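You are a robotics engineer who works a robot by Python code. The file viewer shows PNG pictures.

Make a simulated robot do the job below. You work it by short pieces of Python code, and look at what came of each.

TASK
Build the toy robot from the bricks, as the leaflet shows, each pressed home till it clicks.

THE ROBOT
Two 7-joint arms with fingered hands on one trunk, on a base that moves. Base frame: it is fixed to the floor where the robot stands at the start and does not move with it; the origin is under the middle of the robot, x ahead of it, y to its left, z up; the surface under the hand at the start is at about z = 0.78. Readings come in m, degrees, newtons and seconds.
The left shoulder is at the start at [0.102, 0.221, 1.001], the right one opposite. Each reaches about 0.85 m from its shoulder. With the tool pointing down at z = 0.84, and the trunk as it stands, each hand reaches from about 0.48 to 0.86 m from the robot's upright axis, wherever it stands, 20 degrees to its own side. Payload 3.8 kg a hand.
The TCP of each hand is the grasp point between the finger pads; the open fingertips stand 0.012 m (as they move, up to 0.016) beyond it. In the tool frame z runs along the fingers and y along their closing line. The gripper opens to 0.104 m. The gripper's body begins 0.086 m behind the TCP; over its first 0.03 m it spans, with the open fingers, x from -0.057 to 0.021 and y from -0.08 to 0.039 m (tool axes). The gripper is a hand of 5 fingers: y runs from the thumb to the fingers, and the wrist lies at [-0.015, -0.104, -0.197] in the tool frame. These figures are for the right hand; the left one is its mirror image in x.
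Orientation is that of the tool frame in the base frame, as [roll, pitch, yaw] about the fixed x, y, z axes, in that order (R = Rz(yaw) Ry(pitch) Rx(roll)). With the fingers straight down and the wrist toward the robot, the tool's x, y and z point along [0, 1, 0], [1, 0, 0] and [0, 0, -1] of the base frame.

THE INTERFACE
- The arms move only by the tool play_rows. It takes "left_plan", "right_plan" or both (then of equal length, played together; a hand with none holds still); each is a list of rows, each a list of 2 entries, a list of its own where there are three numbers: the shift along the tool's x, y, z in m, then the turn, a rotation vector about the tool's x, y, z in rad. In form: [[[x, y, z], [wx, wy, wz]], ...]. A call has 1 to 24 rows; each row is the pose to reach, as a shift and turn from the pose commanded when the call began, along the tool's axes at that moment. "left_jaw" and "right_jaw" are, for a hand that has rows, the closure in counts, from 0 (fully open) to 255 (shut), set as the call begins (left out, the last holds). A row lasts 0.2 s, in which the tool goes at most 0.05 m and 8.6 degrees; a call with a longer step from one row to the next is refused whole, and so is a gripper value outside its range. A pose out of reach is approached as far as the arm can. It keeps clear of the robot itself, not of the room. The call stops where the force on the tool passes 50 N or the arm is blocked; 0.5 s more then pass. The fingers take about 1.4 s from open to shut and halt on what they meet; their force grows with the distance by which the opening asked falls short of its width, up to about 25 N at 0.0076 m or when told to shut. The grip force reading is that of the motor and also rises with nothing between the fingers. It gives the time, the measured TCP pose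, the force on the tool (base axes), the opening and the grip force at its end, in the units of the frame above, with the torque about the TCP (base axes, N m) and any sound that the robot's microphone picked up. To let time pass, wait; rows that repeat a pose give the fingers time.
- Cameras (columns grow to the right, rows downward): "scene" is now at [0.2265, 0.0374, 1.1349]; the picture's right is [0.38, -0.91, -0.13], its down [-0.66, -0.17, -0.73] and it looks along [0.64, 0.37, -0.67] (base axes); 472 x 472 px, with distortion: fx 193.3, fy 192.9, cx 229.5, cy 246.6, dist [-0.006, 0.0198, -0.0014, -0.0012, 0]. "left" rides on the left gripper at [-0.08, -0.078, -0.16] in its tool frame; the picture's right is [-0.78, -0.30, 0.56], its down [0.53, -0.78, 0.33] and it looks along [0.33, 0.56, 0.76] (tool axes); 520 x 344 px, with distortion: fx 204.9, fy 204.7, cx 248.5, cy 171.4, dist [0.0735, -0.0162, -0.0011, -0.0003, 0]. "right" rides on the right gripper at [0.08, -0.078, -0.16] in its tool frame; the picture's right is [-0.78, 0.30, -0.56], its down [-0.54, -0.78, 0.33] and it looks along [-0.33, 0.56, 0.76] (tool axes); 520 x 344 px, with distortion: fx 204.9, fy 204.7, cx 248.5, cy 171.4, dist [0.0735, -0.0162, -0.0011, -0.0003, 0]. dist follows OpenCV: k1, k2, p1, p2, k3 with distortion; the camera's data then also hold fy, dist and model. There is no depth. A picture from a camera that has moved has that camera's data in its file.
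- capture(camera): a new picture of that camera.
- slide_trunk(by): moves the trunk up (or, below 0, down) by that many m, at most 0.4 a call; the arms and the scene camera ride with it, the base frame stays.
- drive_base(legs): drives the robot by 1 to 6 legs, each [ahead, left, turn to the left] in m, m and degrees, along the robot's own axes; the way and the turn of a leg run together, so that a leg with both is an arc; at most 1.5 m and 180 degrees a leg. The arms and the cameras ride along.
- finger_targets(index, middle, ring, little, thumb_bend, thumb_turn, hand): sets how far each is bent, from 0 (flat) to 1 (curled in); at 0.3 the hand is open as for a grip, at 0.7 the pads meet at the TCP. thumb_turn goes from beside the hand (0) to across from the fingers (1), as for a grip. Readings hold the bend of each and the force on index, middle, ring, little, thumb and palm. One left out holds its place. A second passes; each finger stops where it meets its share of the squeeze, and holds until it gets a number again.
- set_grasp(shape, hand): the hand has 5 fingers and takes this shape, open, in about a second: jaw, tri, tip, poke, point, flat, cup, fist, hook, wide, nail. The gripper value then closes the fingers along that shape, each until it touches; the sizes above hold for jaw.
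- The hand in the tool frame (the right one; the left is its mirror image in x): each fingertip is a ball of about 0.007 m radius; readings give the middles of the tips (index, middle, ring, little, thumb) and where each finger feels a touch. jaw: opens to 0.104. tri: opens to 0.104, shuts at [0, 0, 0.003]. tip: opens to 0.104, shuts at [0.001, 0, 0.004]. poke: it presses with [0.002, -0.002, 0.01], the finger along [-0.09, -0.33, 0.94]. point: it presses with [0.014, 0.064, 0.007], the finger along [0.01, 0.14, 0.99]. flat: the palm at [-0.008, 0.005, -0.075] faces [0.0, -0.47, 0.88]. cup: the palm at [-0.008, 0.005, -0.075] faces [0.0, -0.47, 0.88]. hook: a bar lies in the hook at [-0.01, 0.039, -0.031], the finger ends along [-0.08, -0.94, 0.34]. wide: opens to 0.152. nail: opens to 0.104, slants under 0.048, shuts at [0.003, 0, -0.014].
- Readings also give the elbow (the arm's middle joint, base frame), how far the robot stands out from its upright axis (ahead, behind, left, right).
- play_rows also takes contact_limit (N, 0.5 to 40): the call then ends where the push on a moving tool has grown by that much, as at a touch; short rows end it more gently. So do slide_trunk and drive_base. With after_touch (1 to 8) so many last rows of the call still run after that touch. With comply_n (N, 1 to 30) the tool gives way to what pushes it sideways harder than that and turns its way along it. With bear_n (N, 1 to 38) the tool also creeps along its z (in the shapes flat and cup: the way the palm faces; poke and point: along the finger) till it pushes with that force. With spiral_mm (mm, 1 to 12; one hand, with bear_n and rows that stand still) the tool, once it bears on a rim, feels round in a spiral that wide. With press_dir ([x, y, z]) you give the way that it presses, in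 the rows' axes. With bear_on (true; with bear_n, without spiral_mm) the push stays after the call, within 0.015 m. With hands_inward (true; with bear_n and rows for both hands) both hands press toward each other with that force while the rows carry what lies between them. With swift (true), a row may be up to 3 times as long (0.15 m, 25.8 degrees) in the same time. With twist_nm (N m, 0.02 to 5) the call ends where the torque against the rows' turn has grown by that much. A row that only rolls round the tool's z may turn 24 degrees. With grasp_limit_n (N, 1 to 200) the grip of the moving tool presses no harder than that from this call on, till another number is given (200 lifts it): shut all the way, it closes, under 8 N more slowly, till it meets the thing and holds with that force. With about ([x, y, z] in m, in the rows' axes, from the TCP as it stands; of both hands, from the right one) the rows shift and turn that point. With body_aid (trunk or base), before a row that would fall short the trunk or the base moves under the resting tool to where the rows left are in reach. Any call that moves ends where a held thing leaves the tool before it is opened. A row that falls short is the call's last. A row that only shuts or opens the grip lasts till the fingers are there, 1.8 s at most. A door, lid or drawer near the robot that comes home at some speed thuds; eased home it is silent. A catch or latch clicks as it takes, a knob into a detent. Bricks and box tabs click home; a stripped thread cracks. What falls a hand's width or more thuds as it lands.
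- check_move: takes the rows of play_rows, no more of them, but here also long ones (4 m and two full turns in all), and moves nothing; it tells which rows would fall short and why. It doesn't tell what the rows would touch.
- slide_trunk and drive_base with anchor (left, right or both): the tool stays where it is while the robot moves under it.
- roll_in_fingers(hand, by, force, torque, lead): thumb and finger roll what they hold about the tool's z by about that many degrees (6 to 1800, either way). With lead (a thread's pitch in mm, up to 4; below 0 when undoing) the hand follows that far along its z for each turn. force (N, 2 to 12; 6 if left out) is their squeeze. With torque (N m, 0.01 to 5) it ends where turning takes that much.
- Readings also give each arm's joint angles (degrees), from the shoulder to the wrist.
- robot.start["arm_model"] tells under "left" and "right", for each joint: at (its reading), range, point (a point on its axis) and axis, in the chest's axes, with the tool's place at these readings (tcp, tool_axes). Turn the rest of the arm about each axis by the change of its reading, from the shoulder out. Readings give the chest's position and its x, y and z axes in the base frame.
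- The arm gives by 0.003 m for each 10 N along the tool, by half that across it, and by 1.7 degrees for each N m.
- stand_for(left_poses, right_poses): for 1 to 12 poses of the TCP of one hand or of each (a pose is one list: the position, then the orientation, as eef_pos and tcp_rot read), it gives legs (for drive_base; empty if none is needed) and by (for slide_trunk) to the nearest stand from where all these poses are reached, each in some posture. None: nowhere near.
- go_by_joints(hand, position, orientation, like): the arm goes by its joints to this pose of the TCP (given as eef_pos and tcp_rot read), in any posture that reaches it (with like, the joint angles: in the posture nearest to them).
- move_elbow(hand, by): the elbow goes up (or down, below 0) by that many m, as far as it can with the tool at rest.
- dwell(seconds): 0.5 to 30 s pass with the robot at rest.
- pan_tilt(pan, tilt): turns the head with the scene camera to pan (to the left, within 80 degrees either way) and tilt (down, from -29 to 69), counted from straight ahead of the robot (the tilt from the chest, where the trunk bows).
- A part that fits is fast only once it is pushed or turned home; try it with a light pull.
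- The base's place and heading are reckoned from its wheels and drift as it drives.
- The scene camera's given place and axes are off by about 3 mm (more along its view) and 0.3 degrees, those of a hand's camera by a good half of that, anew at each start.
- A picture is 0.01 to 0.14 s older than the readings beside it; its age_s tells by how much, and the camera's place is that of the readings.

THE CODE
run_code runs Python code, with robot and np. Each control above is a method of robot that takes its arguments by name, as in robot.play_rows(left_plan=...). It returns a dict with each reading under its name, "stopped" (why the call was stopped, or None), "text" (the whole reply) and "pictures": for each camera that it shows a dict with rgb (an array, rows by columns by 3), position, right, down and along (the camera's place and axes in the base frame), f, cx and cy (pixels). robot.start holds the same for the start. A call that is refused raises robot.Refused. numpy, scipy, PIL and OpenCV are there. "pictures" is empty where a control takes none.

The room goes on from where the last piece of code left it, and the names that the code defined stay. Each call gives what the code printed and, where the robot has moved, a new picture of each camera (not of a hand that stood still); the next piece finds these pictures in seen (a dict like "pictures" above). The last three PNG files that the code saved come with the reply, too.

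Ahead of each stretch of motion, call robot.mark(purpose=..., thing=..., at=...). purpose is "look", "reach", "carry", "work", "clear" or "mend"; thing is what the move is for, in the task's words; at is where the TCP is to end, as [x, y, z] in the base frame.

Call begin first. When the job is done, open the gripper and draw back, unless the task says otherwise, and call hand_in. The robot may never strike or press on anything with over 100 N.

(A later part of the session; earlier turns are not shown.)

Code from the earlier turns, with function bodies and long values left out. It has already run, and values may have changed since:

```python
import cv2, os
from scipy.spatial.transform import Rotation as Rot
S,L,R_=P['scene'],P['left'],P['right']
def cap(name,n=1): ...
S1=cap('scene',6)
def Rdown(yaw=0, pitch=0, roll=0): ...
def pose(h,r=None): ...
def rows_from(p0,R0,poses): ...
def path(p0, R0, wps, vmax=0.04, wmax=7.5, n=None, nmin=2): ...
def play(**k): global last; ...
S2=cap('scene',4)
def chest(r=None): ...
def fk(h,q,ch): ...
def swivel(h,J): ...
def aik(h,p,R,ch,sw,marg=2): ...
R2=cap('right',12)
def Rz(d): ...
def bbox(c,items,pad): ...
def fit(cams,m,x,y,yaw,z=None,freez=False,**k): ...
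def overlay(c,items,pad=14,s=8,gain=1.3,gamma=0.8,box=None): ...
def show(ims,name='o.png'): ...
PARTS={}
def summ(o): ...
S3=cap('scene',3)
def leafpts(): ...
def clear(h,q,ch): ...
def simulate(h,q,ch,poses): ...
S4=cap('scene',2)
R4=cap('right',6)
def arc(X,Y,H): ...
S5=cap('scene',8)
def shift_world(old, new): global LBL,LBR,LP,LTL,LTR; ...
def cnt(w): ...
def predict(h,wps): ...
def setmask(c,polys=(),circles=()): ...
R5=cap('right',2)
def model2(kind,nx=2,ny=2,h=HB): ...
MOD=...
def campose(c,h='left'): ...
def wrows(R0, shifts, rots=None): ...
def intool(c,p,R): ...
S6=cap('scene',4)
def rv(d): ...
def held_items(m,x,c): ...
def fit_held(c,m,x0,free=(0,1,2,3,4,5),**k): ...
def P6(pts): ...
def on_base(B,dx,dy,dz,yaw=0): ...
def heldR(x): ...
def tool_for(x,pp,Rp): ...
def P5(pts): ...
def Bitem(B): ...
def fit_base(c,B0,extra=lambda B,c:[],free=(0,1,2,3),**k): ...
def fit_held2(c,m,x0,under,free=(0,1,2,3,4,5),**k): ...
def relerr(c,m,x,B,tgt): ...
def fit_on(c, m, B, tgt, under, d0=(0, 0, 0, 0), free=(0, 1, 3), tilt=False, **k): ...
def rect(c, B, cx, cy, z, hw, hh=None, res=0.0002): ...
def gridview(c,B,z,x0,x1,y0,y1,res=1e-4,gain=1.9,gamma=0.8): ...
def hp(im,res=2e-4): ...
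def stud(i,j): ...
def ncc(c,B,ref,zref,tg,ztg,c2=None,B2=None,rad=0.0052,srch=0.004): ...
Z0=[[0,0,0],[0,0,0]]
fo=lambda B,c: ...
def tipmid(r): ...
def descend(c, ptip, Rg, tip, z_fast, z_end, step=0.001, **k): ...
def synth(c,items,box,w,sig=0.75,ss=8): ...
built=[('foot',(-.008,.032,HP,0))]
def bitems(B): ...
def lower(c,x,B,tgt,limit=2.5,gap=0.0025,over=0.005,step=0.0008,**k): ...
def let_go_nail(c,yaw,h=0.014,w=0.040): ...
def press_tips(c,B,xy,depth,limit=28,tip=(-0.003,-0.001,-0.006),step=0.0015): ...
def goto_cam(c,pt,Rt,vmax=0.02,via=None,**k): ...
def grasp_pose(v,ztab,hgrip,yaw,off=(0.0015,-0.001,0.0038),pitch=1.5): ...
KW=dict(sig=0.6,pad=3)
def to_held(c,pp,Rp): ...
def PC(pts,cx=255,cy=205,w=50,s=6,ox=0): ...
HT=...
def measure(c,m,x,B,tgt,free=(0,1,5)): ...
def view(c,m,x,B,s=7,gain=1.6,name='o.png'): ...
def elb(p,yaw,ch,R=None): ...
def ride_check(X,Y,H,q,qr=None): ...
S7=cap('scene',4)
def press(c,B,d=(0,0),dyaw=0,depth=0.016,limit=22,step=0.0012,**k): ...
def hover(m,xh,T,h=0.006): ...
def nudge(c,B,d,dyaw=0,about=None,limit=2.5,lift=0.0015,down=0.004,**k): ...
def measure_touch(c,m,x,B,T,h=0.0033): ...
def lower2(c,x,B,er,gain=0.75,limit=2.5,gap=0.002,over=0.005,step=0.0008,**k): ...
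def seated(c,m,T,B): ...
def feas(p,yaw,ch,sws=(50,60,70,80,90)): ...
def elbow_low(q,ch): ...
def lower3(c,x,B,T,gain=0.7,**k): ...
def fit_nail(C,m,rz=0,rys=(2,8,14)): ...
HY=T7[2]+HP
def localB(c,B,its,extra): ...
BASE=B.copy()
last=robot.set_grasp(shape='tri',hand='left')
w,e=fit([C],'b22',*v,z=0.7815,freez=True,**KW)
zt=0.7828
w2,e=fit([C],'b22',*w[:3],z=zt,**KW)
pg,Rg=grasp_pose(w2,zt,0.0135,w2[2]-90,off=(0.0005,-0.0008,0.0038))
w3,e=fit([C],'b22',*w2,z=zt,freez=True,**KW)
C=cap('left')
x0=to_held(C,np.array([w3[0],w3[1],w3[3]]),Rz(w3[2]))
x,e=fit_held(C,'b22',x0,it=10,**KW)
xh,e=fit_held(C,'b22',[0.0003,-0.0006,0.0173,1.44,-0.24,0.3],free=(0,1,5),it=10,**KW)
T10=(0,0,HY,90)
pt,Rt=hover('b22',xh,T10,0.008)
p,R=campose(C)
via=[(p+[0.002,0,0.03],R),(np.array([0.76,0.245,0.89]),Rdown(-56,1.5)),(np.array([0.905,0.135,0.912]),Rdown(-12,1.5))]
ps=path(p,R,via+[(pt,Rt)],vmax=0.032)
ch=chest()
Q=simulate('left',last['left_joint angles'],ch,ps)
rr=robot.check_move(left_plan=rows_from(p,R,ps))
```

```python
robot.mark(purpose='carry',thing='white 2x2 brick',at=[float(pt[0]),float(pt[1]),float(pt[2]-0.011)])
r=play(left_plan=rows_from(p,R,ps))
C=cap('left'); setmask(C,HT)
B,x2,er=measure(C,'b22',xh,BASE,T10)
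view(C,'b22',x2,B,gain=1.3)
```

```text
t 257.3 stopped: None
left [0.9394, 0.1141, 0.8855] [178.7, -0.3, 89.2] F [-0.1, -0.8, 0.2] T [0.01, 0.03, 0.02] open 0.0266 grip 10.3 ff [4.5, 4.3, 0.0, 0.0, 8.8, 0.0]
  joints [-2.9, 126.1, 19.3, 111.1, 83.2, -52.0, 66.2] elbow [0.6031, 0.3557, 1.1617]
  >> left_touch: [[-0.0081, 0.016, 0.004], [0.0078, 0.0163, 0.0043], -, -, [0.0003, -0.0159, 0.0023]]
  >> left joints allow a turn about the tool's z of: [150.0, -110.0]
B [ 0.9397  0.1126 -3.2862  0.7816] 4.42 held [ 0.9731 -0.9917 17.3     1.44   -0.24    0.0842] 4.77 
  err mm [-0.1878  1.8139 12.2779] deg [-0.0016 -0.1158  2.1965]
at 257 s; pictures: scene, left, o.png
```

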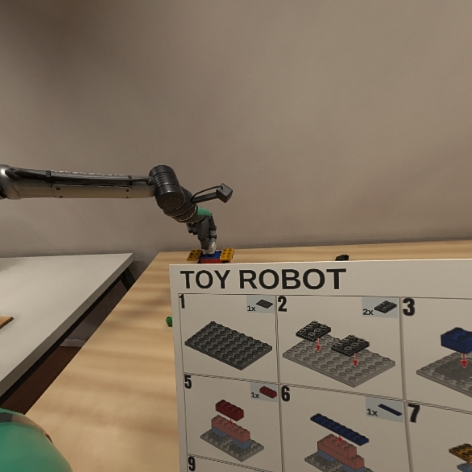

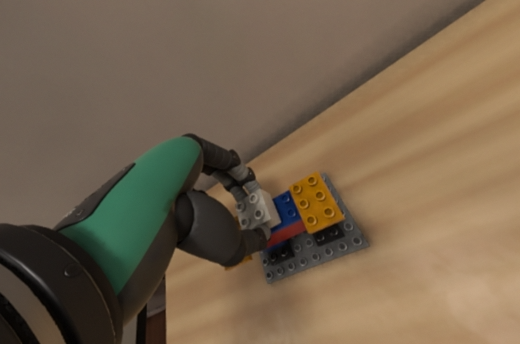

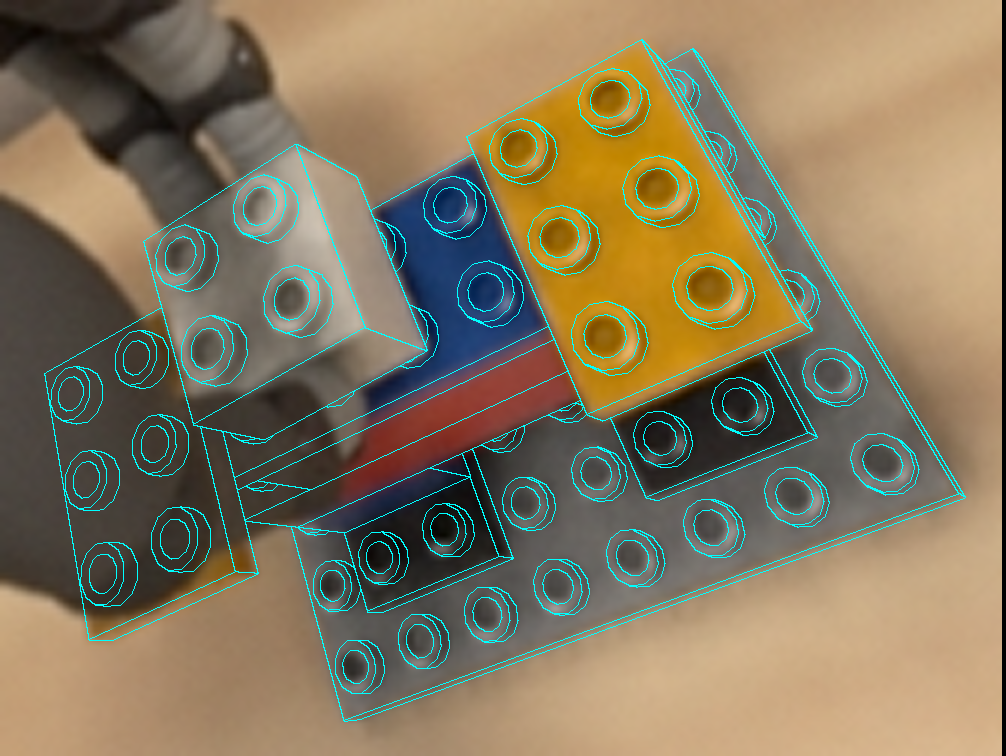

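```python
x6,e=fit_held2(C,'b22',x2,[Bitem(B)]+bitems(B),it=10,**KW); print(x6*[1000,1000,1000,1,1,1],e, relerr(C,'b22',x6,B,T10))
x5,e=fit_held2(C,'b22',x2,[Bitem(B)]+bitems(B),free=(0,1,3,4,5),it=10,**KW); print(x5*[1000,1000,1000,1,1,1],e, relerr(C,'b22',x5,B,T10))
show([overlay(C,held_items('b22',x2,C),s=9,pad=12,gain=1.3),overlay(C,held_items('b22',x6,C),s=9,pad=12,gain=1.3)])
```

```text
[-0.0116 -1.9731 15.6318  1.9789 -0.8965 -0.0563] 4.547228952429125 (array([-1.1705,  0.7791, 13.9147]), array([0.5244, 0.551 , 2.3304]))
[ 0.6368 -1.2282 17.3     1.9973 -1.2451  0.0886] 4.65617800271997 (array([-0.4107,  1.4685, 12.2698]), array([0.5348, 0.9005, 2.1811]))
at 257 s; pictures: o.png
```

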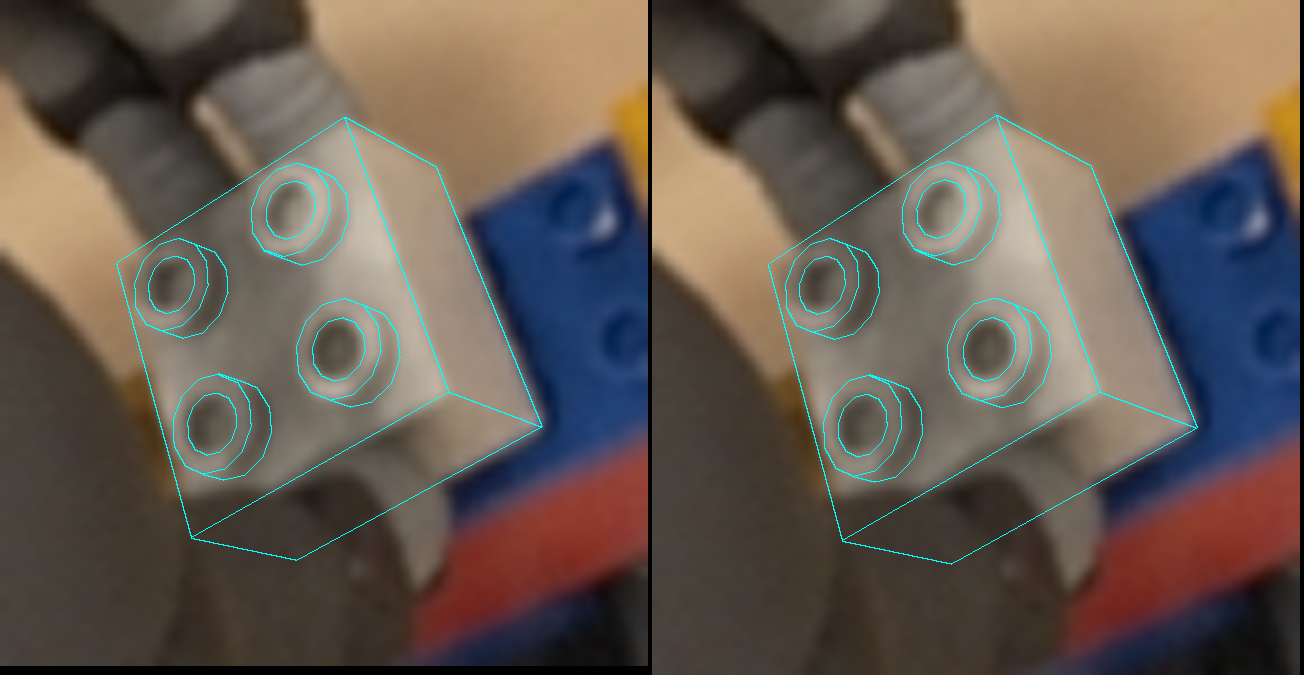

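```python
x2=(x2+x6)/2; er=relerr(C,'b22',x2,B,T10); print(er)
robot.mark(purpose='work',thing='white 2x2 brick',at=[float(a) for a in tool_for(x2,*on_base(B,*T10))[0]])
r=lower2(C,x2,B,er)
C=cap('left'); setmask(C,HT)
B,x2,d=measure_touch(C,'b22',x2,B,T10)
view(C,'b22',x2,B,gain=1.3)
```

```text
(array([-0.6791,  1.2965, 13.0963]), array([0.2612, 0.2177, 2.2635]))
t 259.1 stopped: stopped in row 6 (left hand): the force on the tool changed by as much as was asked; the commanded pose now lies on the row's line, as far along as the tool got
left [0.9411, 0.1144, 0.8791] [178.4, -0.1, 87.2] F [1.1, -0.8, 2.0] T [0.01, -0.02, -0.01] open 0.0256 grip 10.6 ff [4.9, 4.4, 0.0, 0.0, 9.4, 0.0]
  joints [-3.7, 125.4, 19.1, 111.0, 82.5, -50.4, 64.7] elbow [0.6093, 0.3569, 1.1608]
  >> left_touch: [[-0.0085, 0.0162, 0.0038], [0.0094, 0.0145, 0.0031], -, -, [-0.0014, -0.0159, 0.003]]
  >> left joints allow a turn about the tool's z of: [150.0, -110.0]
  >> stopped in row 6 (left hand): the force on the tool changed by as much as was asked; the commanded pose now lies on the row's line, as far along as the tool got
B [ 0.9393  0.1112 -3.1981  0.7801] 4.35 held [ 0.1108 -1.6816 16.4659  1.7095 -0.5682 -0.7734] 4.98 
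  err mm [0.4175 0.9413 5.0723] deg [0.249  0.3703 1.1594]
  level at 3.3 mm [1.3931 1.9094 3.3    1.0474 0.     0.    ] 5.11
at 259 s; pictures: scene, left, o.png
```

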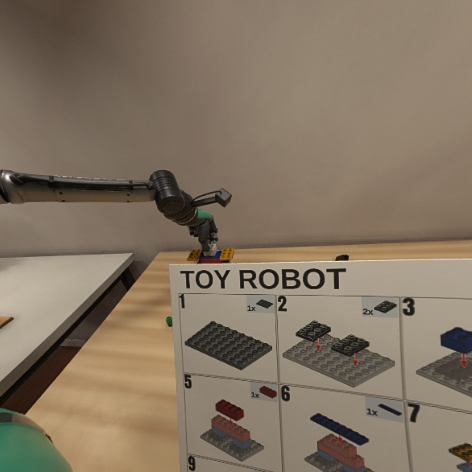

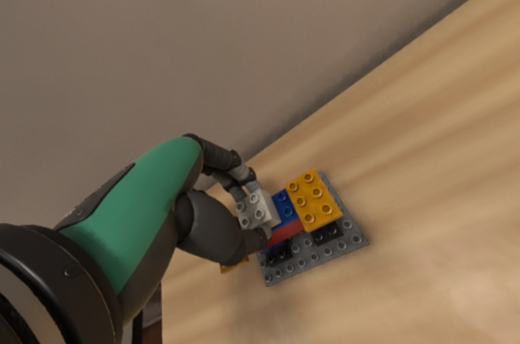

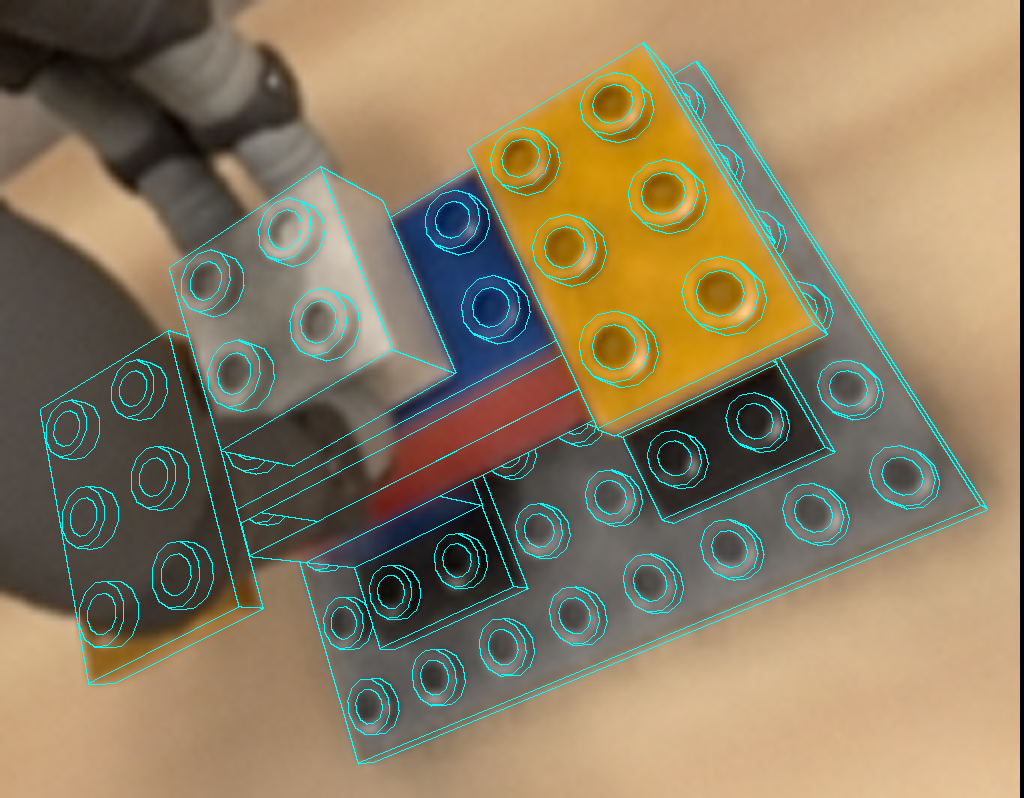

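```python
x6,e=fit_held2(C,'b22',x2,[Bitem(B)]+bitems(B),it=10,**KW); print(x6*[1000,1000,1000,1,1,1],e, relerr(C,'b22',x6,B,T10))
for h in (0.002,0.0033,0.005,0.0065,0.008):
    k=(h-0.0033)*-0.55
    d,e,it=fit_on(C,'b22',B,T10,[Bitem(B)]+bitems(B),(0.0014+k,0.0019+k,h,1),**KW); print(h,d*[1000,1000,1000,1,1,1],round(e,3))
print(campose(C)[0],pose('left')[0])
print(last['text'])
```

```text
[-0.0086 -1.9611 15.4526  1.3531  0.348  -0.8777] 4.864372893150884 (array([0.1132, 0.8164, 6.0777]), array([-0.111 , -0.5445,  1.2747]))
0.002 [1.9963 2.5233 2.     0.8412 0.     0.    ] 5.463
0.0033 [1.3903 1.9057 3.3    0.9835 0.     0.    ] 5.172
0.005 [0.569  1.1132 5.     1.1058 0.     0.    ] 4.924
0.0065 [-0.1339  0.4122  6.5     1.2675  0.      0.    ] 4.887
0.008 [-0.8428 -0.3048  8.      1.3884  0.      0.    ] 5.024
[0.941  0.1119 0.8785] [0.9411 0.1144 0.8791]
t: 259.1
left_eef_pos: [0.9411, 0.1144, 0.8791]
left_tcp_rot: [178.4, -0.1, 87.2]
left_wrist_force: [1.1, -0.8, 2.0]
left_wrist_torque: [0.01, -0.02, -0.01]
left_opening: 0.0256
left_grip_force: 10.6
left_shape: tri
left_bend: [0.59, 0.6, 1.0, 1.0, 0.6, 1.0]
left_finger forces: [4.9, 4.4, 0.0, 0.0, 9.4, 0.0]
left_fingertips: [[-0.0091, 0.0198, 0.0036], [0.009, 0.0204, 0.0024], [0.0254, -0.0037, -0.0664], [0.0369, -0.0062, -0.0699], [-0.001, -0.0212, 0.0026]]
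left_touch: [[-0.0085, 0.0162, 0.0038], [0.0094, 0.0145, 0.0031], -, -, [-0.0014, -0.0159, 0.003]]
left_joint angles: [-3.7, 125.4, 19.1, 111.0, 82.5, -50.4, 64.7]
left_elbow: [0.6093, 0.3569, 1.1608]
right_eef_pos: [0.5196, -0.4785, 1.1404]
right_tcp_rot: [-179.9, 0.0, 69.8]
right_wrist_force: [0.0, 0.4, -0.5]
right_wrist_torque: [-0.01, -0.03, -0.01]
right_opening: 0.1037
right_grip_force: 0.0
right_shape: jaw
right_bend: [0.3, 0.3, 0.3, 0.3, 0.3, 0.97]
right_finger forces: [0.1, 0.0, 0.0, 0.0, 0.0, 0.0]
right_fingertips: [[0.0057, 0.0575, 0.0029], [-0.0109, 0.0592, 0.0039], [-0.0277, 0.0595, -0.0008], [-0.0426, 0.0571, -0.0187], [-0.0002, -0.059, 0.002]]
right_joint angles: [138.4, 77.8, -56.6, 107.4, 96.8, -115.6, 30.7]
right_elbow: [0.2522, -0.531, 1.0644]
left joints allow a turn about the tool's z of: [150.0, -110.0]
trunk travel left (down, up): [-0.103, 0.353]
robot x, y, heading: [0.2702, -0.0036, -19.9]
stands out: [0.647, 0.369, 0.533, 0.57]
chest position: [0.328, -0.0241, 1.0173]
chest axes: [[0.8902, -0.3248, -0.3194], [0.3428, 0.9394, 0.0001], [0.3, -0.1096, 0.9476]]
head pan, tilt: [28.0, 15.1]
stopped in row 6 (left hand): the force on the tool changed by as much as was asked; the commanded pose now lies on the row's line, as far along as the tool got
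at 259 s; pictures: none, as the robot has not moved
```

```python
x2[2]=0.0178
r=nudge(C,B,(-0.00095,-0.0014),dyaw=-1.0,about=np.array([0,-0.001,0.0178]),limit=3.5)
C=cap('left'); setmask(C,HT)
B,x2,d=measure_touch(C,'b22',x2,B,T10)
view(C,'b22',x2,B,gain=1.3)
```

```text
t 261.8 stopped: stopped in row 10 (left hand): the force on the tool changed by as much as was asked; the commanded pose now lies on the row's line, as far along as the tool got
left [0.9399, 0.112, 0.8764] [178.6, -0.3, 86.3] F [-0.6, 0.1, 1.4] T [-0.01, -0.01, 0.03] open 0.0275 grip 10.3 ff [5.2, 4.5, 0.1, 0.1, 9.6, 0.0]
  joints [-3.7, 125.0, 19.0, 111.4, 82.4, -50.0, 64.0] elbow [0.6074, 0.3561, 1.1576]
  >> left_touch: [[-0.0091, 0.0154, 0.0039], [0.0089, 0.016, 0.0029], -, -, [0.0006, -0.0168, 0.0023]]
  >> left joints allow a turn about the tool's z of: [150.0, -110.0]
  >> stopped in row 10 (left hand): the force on the tool changed by as much as was asked; the commanded pose now lies on the row's line, as far along as the tool got
B [ 0.9407  0.1109 -3.3392  0.7819] 4.62 held [ 0.9801 -0.7984 17.8     1.7095 -0.5682 -0.2858] 4.85 
  err mm [0.0457 0.3081 2.7575] deg [ 0.2054  0.2826 -0.1619]
  level at 3.3 mm [-0.0906  0.1822  3.3    -0.1929  0.      0.    ] 4.78
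at 262 s; pictures: scene, o.png
```

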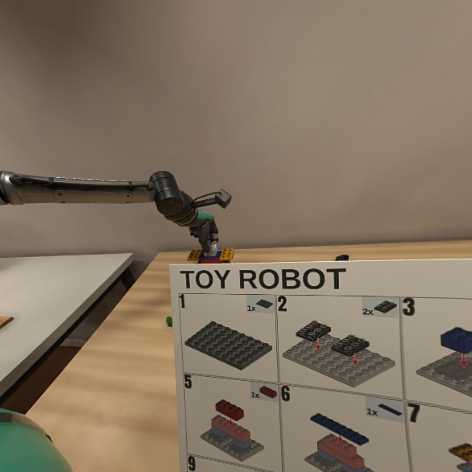

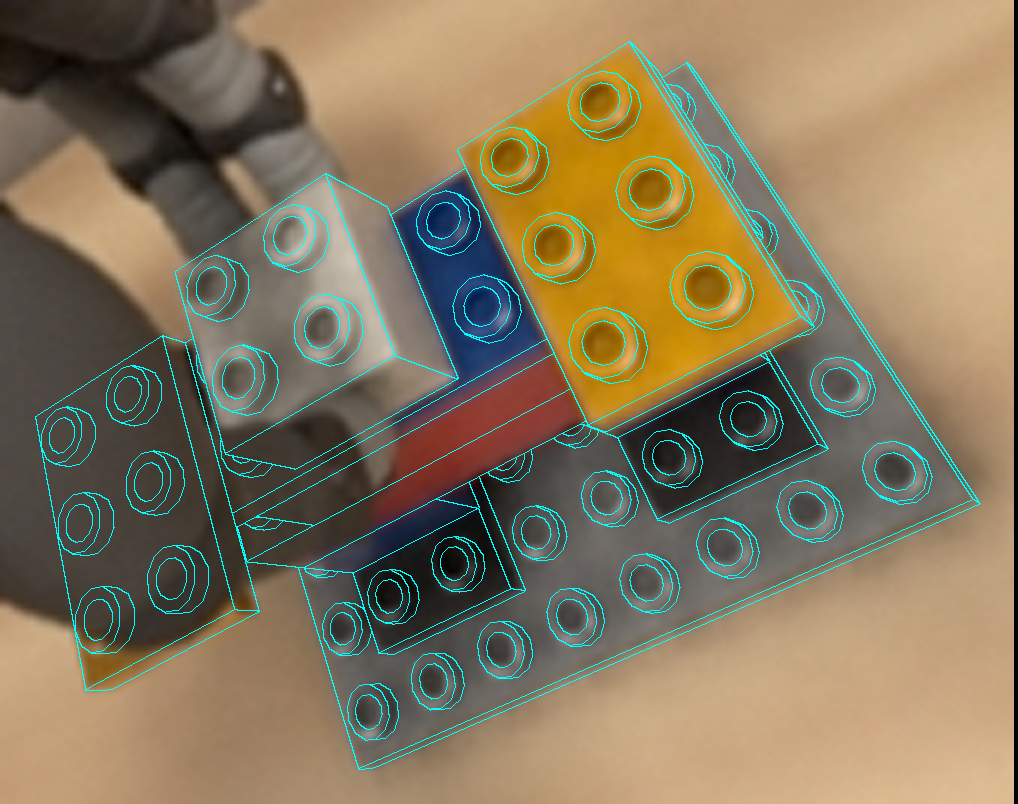

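```python
pb=pose('left')[0].copy()
r=press(C,B,depth=0.021,limit=26,step=0.0015,grasp_limit_n=200)
C=cap('left'); setmask(C,HT)
B,d=seated(C,'b22',T10,B)
for h in (0,0.0033):
    d,e,it=fit_on(C,'b22',B,T10,[Bitem(B)]+bitems(B),(0,0,h,0),**KW); print(h,d*[1000,1000,1000,1,1,1],e)
its=[Bitem(B)]+bitems(B)+[('b22',*on_base(B,*T10))]
b=bbox(C,its,6); show([overlay(C,its,box=b,s=7,gain=1.3)])
```

```text
t 264.7 stopped: None
left [0.9396, 0.1121, 0.8716] [177.8, 0.0, 86.3] F [-0.2, 2.1, 24.3] T [-0.02, 0.03, 0.03] open 0.025 grip 25.2 ff [14.0, 13.1, 0.0, 0.0, 28.2, 0.1]
  joints [-4.6, 124.9, 18.7, 111.8, 80.1, -48.9, 65.9] elbow [0.6073, 0.359, 1.1514]
  >> left_touch: [[-0.009, 0.015, 0.0031], [0.0085, 0.0161, 0.0031], -, -, [0.0007, -0.0159, 0.0031]]
  >> left joints allow a turn about the tool's z of: [160.0, -120.0]
  >> heard: click
[ 0.9391  0.1118 -3.608   0.782 ] offset if seated [-0.0256  0.0393  0.     -0.2971  0.      0.    ] 5.04
0 [-0.0256  0.0393  0.     -0.2971  0.      0.    ] 5.040552700604908
0.0033 [-0.1201  0.0851  3.3    -0.0342  0.      0.    ] 7.5216782656620715
at 265 s; pictures: scene, left, o.png
```

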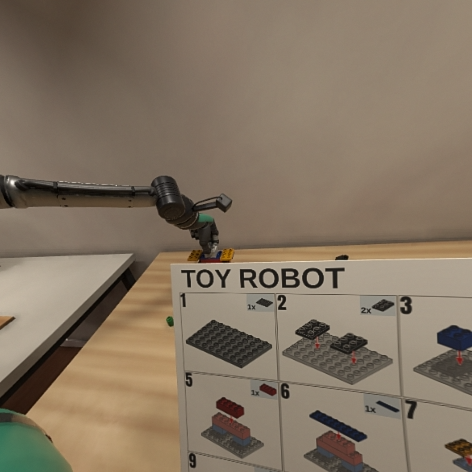

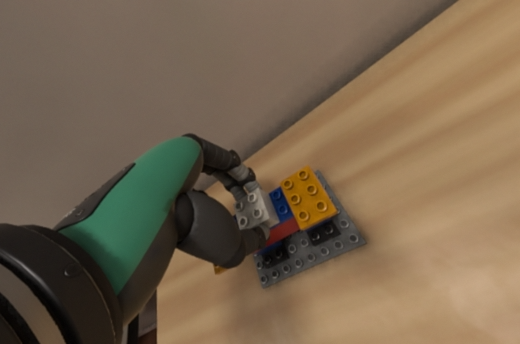

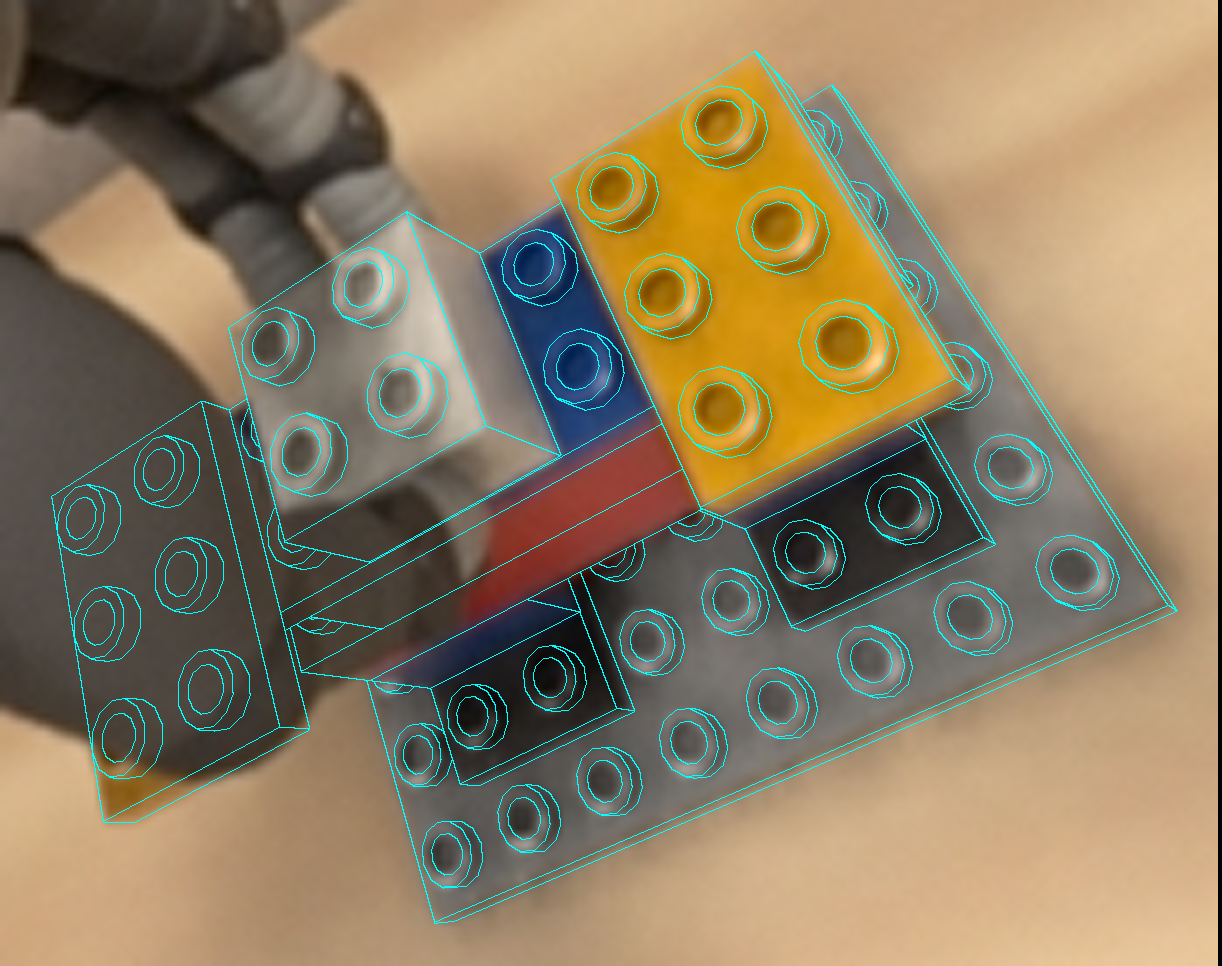

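```python
built.append(('b22',T10)); BASE=B.copy()
import os,glob
print(os.getcwd(),sorted(glob.glob('*.png')))
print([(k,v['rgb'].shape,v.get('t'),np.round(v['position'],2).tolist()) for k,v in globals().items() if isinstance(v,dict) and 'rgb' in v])
```

```text
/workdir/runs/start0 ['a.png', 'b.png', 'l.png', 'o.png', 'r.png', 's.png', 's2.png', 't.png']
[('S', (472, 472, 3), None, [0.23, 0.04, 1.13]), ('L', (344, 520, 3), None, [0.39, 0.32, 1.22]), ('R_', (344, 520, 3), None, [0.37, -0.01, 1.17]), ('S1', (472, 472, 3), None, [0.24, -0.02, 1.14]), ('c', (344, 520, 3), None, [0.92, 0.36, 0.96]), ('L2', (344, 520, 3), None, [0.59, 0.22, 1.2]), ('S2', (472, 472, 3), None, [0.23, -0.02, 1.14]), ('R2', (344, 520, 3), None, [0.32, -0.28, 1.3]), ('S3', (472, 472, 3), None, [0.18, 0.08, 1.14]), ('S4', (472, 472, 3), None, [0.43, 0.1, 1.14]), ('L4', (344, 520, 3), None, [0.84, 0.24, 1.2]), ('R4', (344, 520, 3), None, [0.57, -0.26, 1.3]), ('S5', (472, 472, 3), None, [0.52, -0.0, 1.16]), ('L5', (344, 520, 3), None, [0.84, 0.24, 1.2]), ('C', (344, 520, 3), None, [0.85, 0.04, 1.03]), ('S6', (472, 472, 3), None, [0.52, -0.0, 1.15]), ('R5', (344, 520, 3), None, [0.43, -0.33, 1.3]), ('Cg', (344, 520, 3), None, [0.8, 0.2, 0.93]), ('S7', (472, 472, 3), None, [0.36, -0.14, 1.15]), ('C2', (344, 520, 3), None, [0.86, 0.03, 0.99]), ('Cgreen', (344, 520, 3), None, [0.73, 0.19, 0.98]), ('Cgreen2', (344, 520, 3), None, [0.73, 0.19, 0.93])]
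at 265 s; pictures: none, as the robot has not moved
```

```python
show([S1['rgb'],S2['rgb'],S3['rgb']],'a.png')
show([R_['rgb'],R2['rgb'],L['rgb']],'b.png')
```

```text
at 265 s; pictures: a.png, b.png
```

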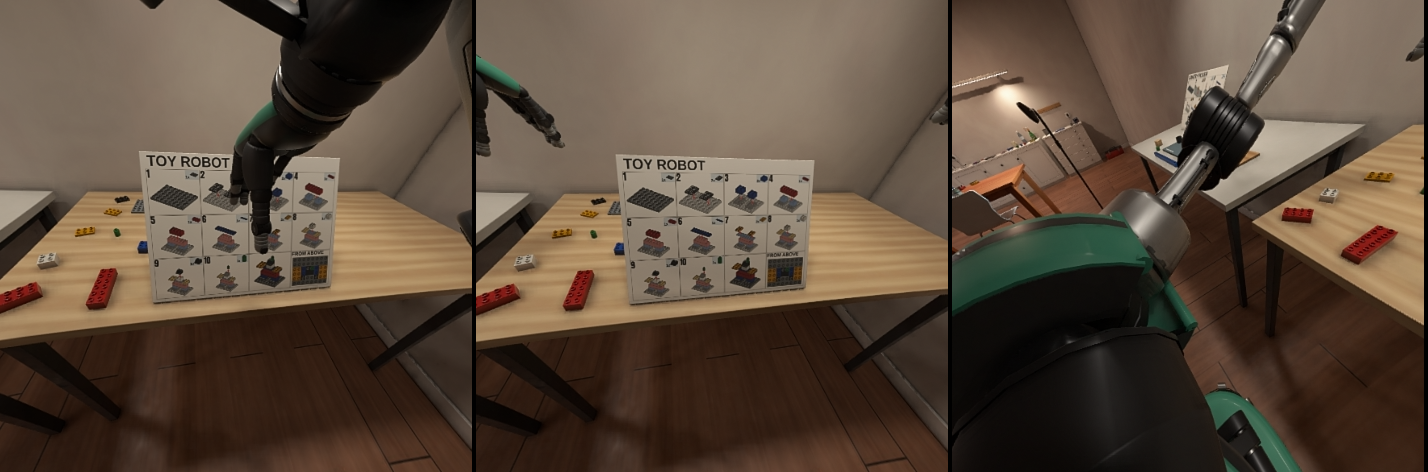

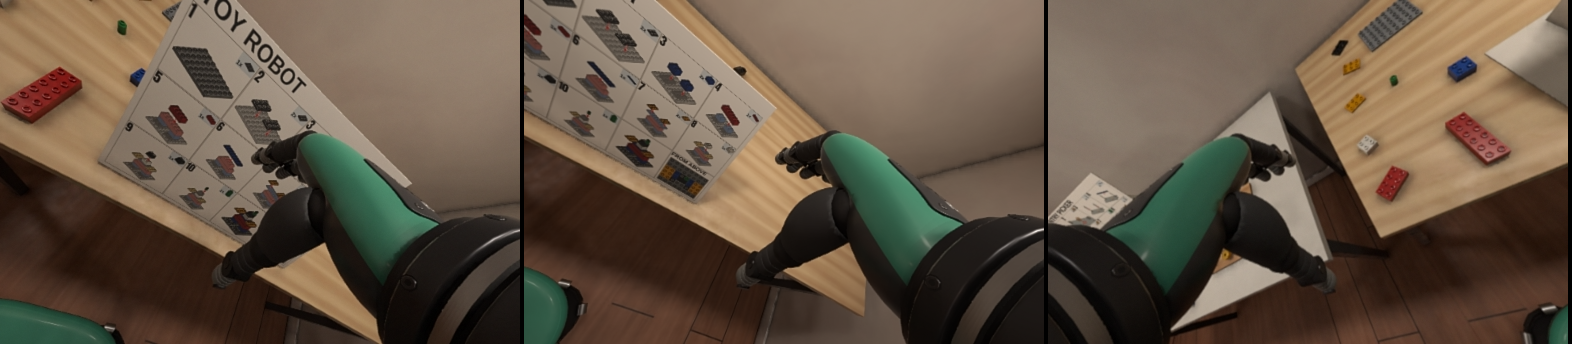

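```python
show([S4['rgb'],S5['rgb'],S7['rgb']],'a.png')
```

```text
at 265 s; pictures: a.png
```

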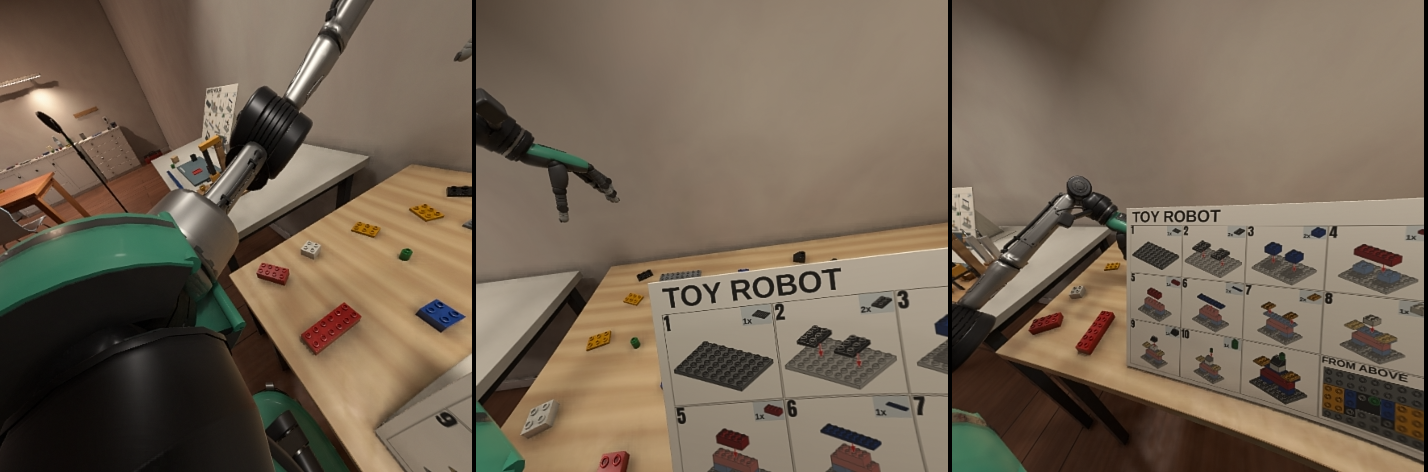

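```python
def zoom(c,b,s,g=1.5):
    f=c.get('f32',c['rgb'].astype(np.float32))[b[1]:b[3],b[0]:b[2]]
    return np.clip(255*(np.clip(cv2.resize(f,None,fx=s,fy=s,interpolation=cv2.INTER_CUBIC),0,255)*g/255)**0.8,0,255).astype(np.uint8)
show([zoom(S7,(170,315,472,440),5)],'a.png')
show([S6['rgb'],R5['rgb'],R4['rgb']],'b.png')
```

```text
at 265 s; pictures: a.png, b.png
```

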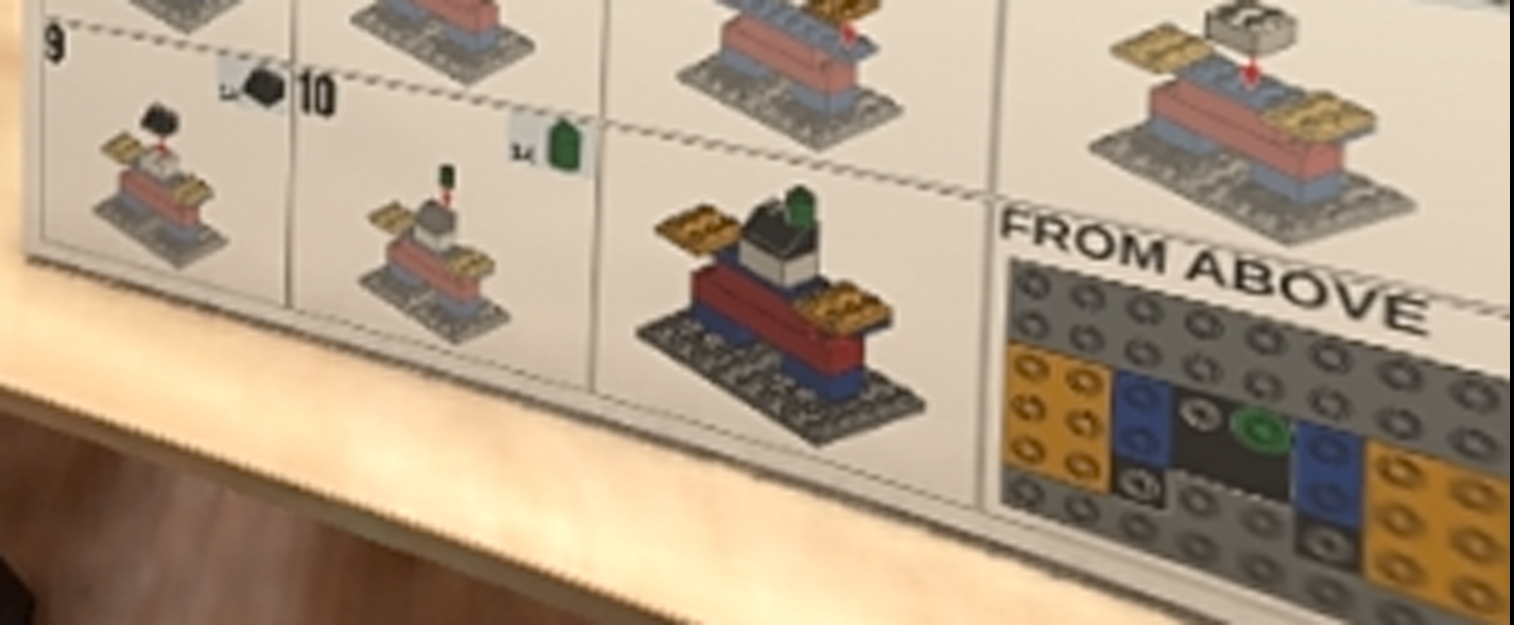

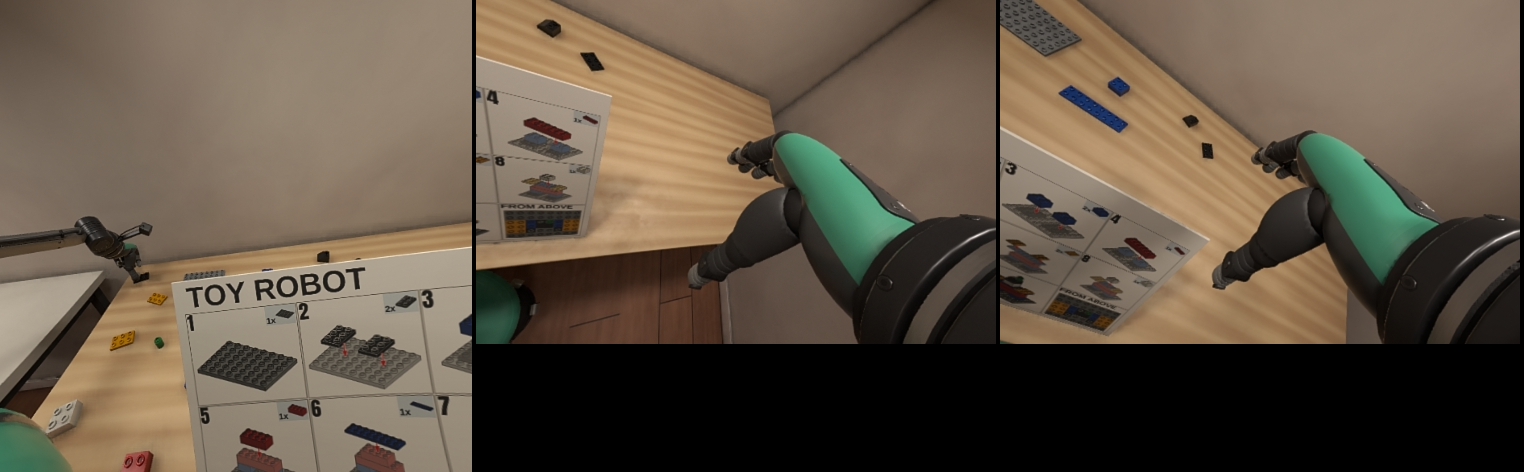

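```python
v=PARTS['slope'][1]; ch=chest(); print(MOD['slope'] if not isinstance(MOD['slope'],(list,tuple)) else len(MOD['slope']))
p0,R0=pose('left'); pc=pb+np.array([0,0,-0.021]); print(p0,pc)
Rg=Rdown(v[2]-270,1.5); pg=np.array([v[0],v[1],0.797])
wps=[(np.array([p0[0],p0[1],0.874]),R0),(np.array([p0[0],p0[1]-0.002,0.897]),R0),(np.array([0.945,0.05,0.915]),Rdown(-8,1.5)),(np.array([0.962,-0.17,0.875]),Rdown(-22,1.5)),(pg+[0,0,0.04],Rg)]
ps=path(pc,R0,wps,vmax=0.04); print(len(ps))
def report(ps,q0=None,step=1):
    ch=chest(); Q=simulate('left',q0 if q0 is not None else last['left_joint angles'],ch,ps)
    for i,((q,ok),(pp,RR)) in enumerate(zip(Q,ps)):
        if i%step and i<len(ps)-1: continue
        J=fk('left',q,ch)[2]; print(pp.round(3),q.round().astype(int),ok,'sw',round(swivel('left',J)),'low',round(elbow_low(q,ch),3),(clear('left',q,ch)*1000).round().astype(int))
    return Q[-1][0]
qe=report(ps+[(pg,Rg)])
r=robot.check_move(left_plan=rows_from(pc,R0,ps+[(pg,Rg)])); print(r['text'][:800])
```

```text
3
[0.9396 0.1121 0.8716] [0.9399 0.112  0.8554]
12
[0.94  0.112 0.866] [ -5 125  18 112  79 -48  67] True sw 122 low 0.303 [ 92 137 167 248 165 143 160 234]
[0.94  0.11  0.897] [ -2 125  20 111  84 -51  63] True sw 121 low 0.311 [ 92 137 167 251 170 147 163 225]
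[0.943 0.074 0.913] [ -7 131  26 107  89 -51  61] True sw 124 low 0.324 [ 92 137 167 233 165 148 167 222]
[0.947 0.03  0.915] [-12 137  30 104  92 -49  61] True sw 128 low 0.332 [ 92 137 167 208 158 151 171 225]
[ 0.95  -0.011  0.911] [-17 142  34 100  94 -47  61] True sw 131 low 0.335 [ 92 137 167 184 151 156 176 229]
[ 0.953 -0.053  0.904] [-22 147  38  96  95 -47  61] False sw 132 low 0.331 [ 92 136 166 159 145 160 179 231]
[ 0.956 -0.095  0.895] [-31 147  48  90  91 -50  60] False sw 125 low 0.305 [ 92 126 156 136 143 169 188 242]
[ 0.959 -0.136  0.885] [-41 147  59  85  85 -55  59] False sw 117 low 0.274 [ 92 114 142 115 141 182 201 257]
[ 0.962 -0.175  0.873] [-51 147  71  79  78 -59  57] False sw 107 low 0.243 [ 92 104 131 102 142 200 220 276]
[ 0.966 -0.213  0.857] [-60 147  80  73  72 -62  55] False sw 99 low 0.217 [ 92  97 125  97 147 220 240 293]
[ 0.968 -0.241  0.842] [-65 147  85  70  67 -64  54] False sw 94 low 0.2 [ 92  94 122  97 152 234 254 304]
[ 0.969 -0.25   0.837] [-66 147  87  69  65 -64  53] False sw 93 low 0.198 [ 92  94 122  97 154 238 258 309]
[ 0.969 -0.25   0.797] [-66 147  82  70  65 -59  56] False sw 97 low 0.193 [ 92  94 122  98 155 239 259 307]
left hand would fall short: row 9, 10, 11, 12, 13 (row 9: joint 2 at its end (1 is at the shoulder); short by 0.038 m and 2.0 degrees; another posture of the arm reaches the last pose; with body_aid the robot looks for a place from which the rows are in reach)
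left fingertips at the last pose, as now bent (base frame): [[0.98, -0.267, 0.792], [0.988, -0.252, 0.793], [0.973, -0.226, 0.861], [0.977, -0.214, 0.865], [0.948, -0.241, 0.793]]
at 265 s; pictures: scene
```

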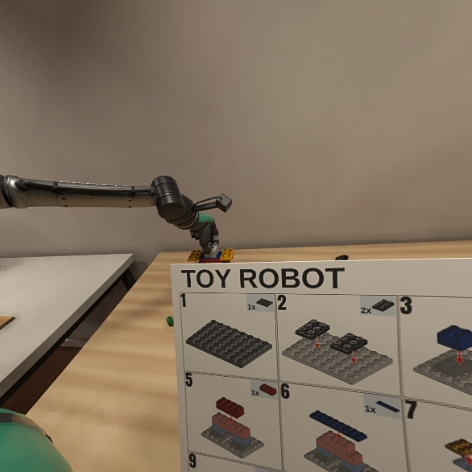

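```python
def sols(p,R,ch=None,st=10):
    ch=ch or chest()
    for sw in range(0,200,st):
        for q in aik('left',np.array(p),R,ch,sw):
            print('  sw',sw,q.round().astype(int),'low',round(elbow_low(q,ch),3),(clear('left',q,ch)*1000).round().astype(int))
print('pick'); sols(pg,Rg)
pp,_=on_base(BASE,0,0,0.096+0.0173,0)
print('place',pp); sols(pp,Rdown(87,1.5))
print('now'); sols(p0+[0,0,0.03],R0)
```

```text
pick
  sw 0 [ 74 -16 -11  59  -8 -79  12] low 0.035 [ 92  19 -20 -39 -18 191 184 241]
  sw 10 [ 76 -11 -19  59   0 -79  17] low 0.03 [ 92  19  -6 -29   4 191 184 241]
  sw 20 [ 78  -6 -27  59   7 -79  22] low 0.03 [ 92  22   8 -12  27 191 184 241]
  sw 30 [ 80  -2 -35  59  15 -78  26] low 0.036 [ 92  26  21   5  50 191 184 241]
  sw 40 [ 84   2 -44  59  23 -76  31] low 0.048 [ 92  31  33  23  70 191 184 241]
  sw 40 [  84    2  -44   59 -157   76 -149] low 0.048 [ 92  31  33  23  70 191 184 241]
  sw 50 [ 87   6 -53  59  31 -74  35] low 0.065 [ 92  36  42  39  87 191 184 241]
  sw 50 [  87    6  -53   59 -149   74 -145] low 0.065 [ 92  36  42  39  87 191 184 241]
  sw 60 [ 92   8 -62  59  39 -72  39] low 0.086 [ 92  40  49  44 101 191 184 241]
  sw 60 [  92    8  -62   59 -141   72 -141] low 0.086 [ 92  40  49  44 101 191 184 241]
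  sw 70 [ 97  10 -71  59  46 -68  43] low 0.112 [ 92  45  53  41 112 191 184 241]
  sw 70 [  97   10  -71   59 -134   68 -137] low 0.112 [ 92  45  53  41 112 191 184 241]
  sw 80 [102  12 -81  59  54 -65  46] low 0.141 [ 92  48  56  36 109 191 184 241]
  sw 80 [ 102   12  -81   59 -126   65 -134] low 0.141 [ 92  48  56  36 109 191 184 241]
  sw 90 [107  12 -90  59  61 -61  49] low 0.171 [ 92  51  56  27  99 191 184 241]
  sw 90 [ 107   12  -90   59 -119   61 -131] low 0.171 [ 92  51  56  27  99 191 184 241]
  sw 100 [ 112   12 -100   59   69  -57   51] low 0.185 [ 92  54  53  18  91 191 184 241]
  sw 100 [ 112   12 -100   59 -111   57 -129] low 0.185 [ 92  54  53  18  91 191 184 241]
  sw 110 [ 118   10 -110   59   77  -52   53] low 0.199 [ 92  56  47  10  83 191 184 241]
  sw 110 [ 118   10 -110   59 -103   52 -127] low 0.199 [ 92  56  47  10  83 191 184 241]
  sw 120 [ 122    8 -119   59   85  -48   54] low 0.213 [ 92  58  41   4  78 191 184 241]
  sw 120 [ 122    8 -119   59  -95   48 -126] low 0.213 [ 92  58  41   4  79 191 184 241]
  sw 130 [ 127    5 -128   59   94  -43   54] low 0.228 [ 92  60  38   2  76 191 184 241]
  sw 130 [ 127    5 -128   59  -86   43 -126] low 0.228 [ 92  60  38   2  76 191 184 241]
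  sw 140 [ 131    2 -137   59  104  -38   53] low 0.242 [ 92  62  39   3  77 191 184 241]
  sw 140 [ 131    2 -137   59  -76   38 -127] low 0.242 [ 92  62  39   3  77 191 184 241]
place [0.9391 0.1118 0.8953]
  sw 120 [ 142   36 -128   79   94 -109  136] low 0.28 [ 92 123 153 133 168 221 244 226]
  sw 120 [ 142   36 -128   79  -86  109  -44] low 0.28 [ 92 123 153 133 168 221 244 226]
  sw 120 [ -38  144   52   79   94 -109  136] low 0.28 [ 92 123 153 133 168 221 244 226]
  sw 120 [-38 144  52  79 -86 109 -44] low 0.28 [ 92 123 153 133 168 221 244 226]
  sw 130 [ 148   32 -139   79  102 -103  135] low 0.301 [ 92 123 152 130 166 221 244 226]
  sw 130 [ 148   32 -139   79  -78  103  -45] low 0.301 [ 92 123 152 130 166 221 244 226]
now
  sw 20 [  59   27    1  110   18 -112   18] low -0.022 [ 92  86 115 136 153 149 164 225]
  sw 20 [  59   27    1  110 -162  112 -162] low -0.022 [ 92  86 115 136 153 149 164 225]
  sw 30 [  59   36   -4  110   27 -109   25] low -0.008 [ 92 103 133 163 158 149 164 225]
  sw 30 [  59   36   -4  110 -153  109 -155] low -0.008 [ 92 103 133 163 159 149 164 225]
  sw 40 [  61   44  -10  110   36 -105   32] low 0.014 [ 92 116 146 188 163 149 164 225]
  sw 40 [  61   44  -10  110 -144  105 -148] low 0.014 [ 92 116 146 188 163 149 164 225]
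  sw 50 [  64   53  -17  110   43 -100   38] low 0.043 [ 92 126 156 210 167 149 164 225]
  sw 50 [  64   53  -17  110 -137  100 -142] low 0.043 [ 92 126 156 210 167 149 164 225]
  sw 60 [ 70  61 -28 110  50 -95  44] low 0.079 [ 92 132 162 229 169 149 164 225]
  sw 60 [  70   61  -28  110 -130   95 -136] low 0.079 [ 92 132 162 229 170 149 164 225]
  sw 70 [ 81  68 -43 110  57 -88  48] low 0.119 [ 92 136 166 243 171 149 164 225]
  sw 70 [  81   68  -43  110 -123   88 -132] low 0.119 [ 92 136 166 243 171 149 164 225]
  sw 80 [102  73 -68 110  63 -82  52] low 0.163 [ 92 137 167 253 172 149 164 225]
  sw 80 [ 102   73  -68  110 -117   82 -128] low 0.163 [ 92 137 167 253 172 149 164 225]
  sw 90 [ 131   73 -101  110   68  -75   55] low 0.206 [ 92 137 167 258 173 148 164 225]
  sw 90 [ 131   73 -101  110 -112   75 -125] low 0.206 [ 92 137 167 258 173 149 164 225]
  sw 90 [-48 107  79 110  68 -75  55] low 0.206 [ 92 137 167 257 173 149 164 225]
  sw 90 [ -48  107   79  110 -112   75 -125] low 0.206 [ 92 137 167 257 173 149 164 225]
  sw 100 [ 156   70 -130  110   74  -67   58] low 0.243 [ 92 137 167 258 173 148 164 225]
  sw 100 [ 156   70 -130  110 -106   67 -122] low 0.243 [ 92 137 167 258 173 149 164 225]
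  sw 100 [-24 110  50 110  74 -67  58] low 0.243 [ 92 137 167 258 173 149 164 225]
  sw 100 [ -24  110   50  110 -106   67 -122] low 0.243 [ 92 137 167 258 173 149 164 225]
  sw 110 [-10 117  32 110  79 -60  60] low 0.277 [ 92 137 167 257 173 149 164 225]
  sw 110 [ -10  117   32  110 -101   60 -120] low 0.277 [ 92 137 167 257 173 149 164 225]
  sw 120 [ -2 125  21 110  85 -52  62] low 0.309 [ 92 137 167 253 172 149 164 225]
  sw 120 [  -2  125   21  110  -95   52 -118] low 0.309 [ 92 137 167 253 172 149 164 225]
  sw 130 [  2 133  12 110  91 -44  62] low 0.339 [ 92 137 167 248 170 149 164 225]
  sw 130 [   2  133   12  110  -89   44 -118] low 0.339 [ 92 137 167 248 170 149 164 225]
  sw 140 [  4 141   6 110  98 -36  61] low 0.367 [ 92 137 167 240 168 149 164 225]
  sw 140 [   4  141    6  110  -82   36 -119] low 0.367 [ 92 137 167 240 168 149 164 225]
at 265 s; pictures: none, as the robot has not moved
```

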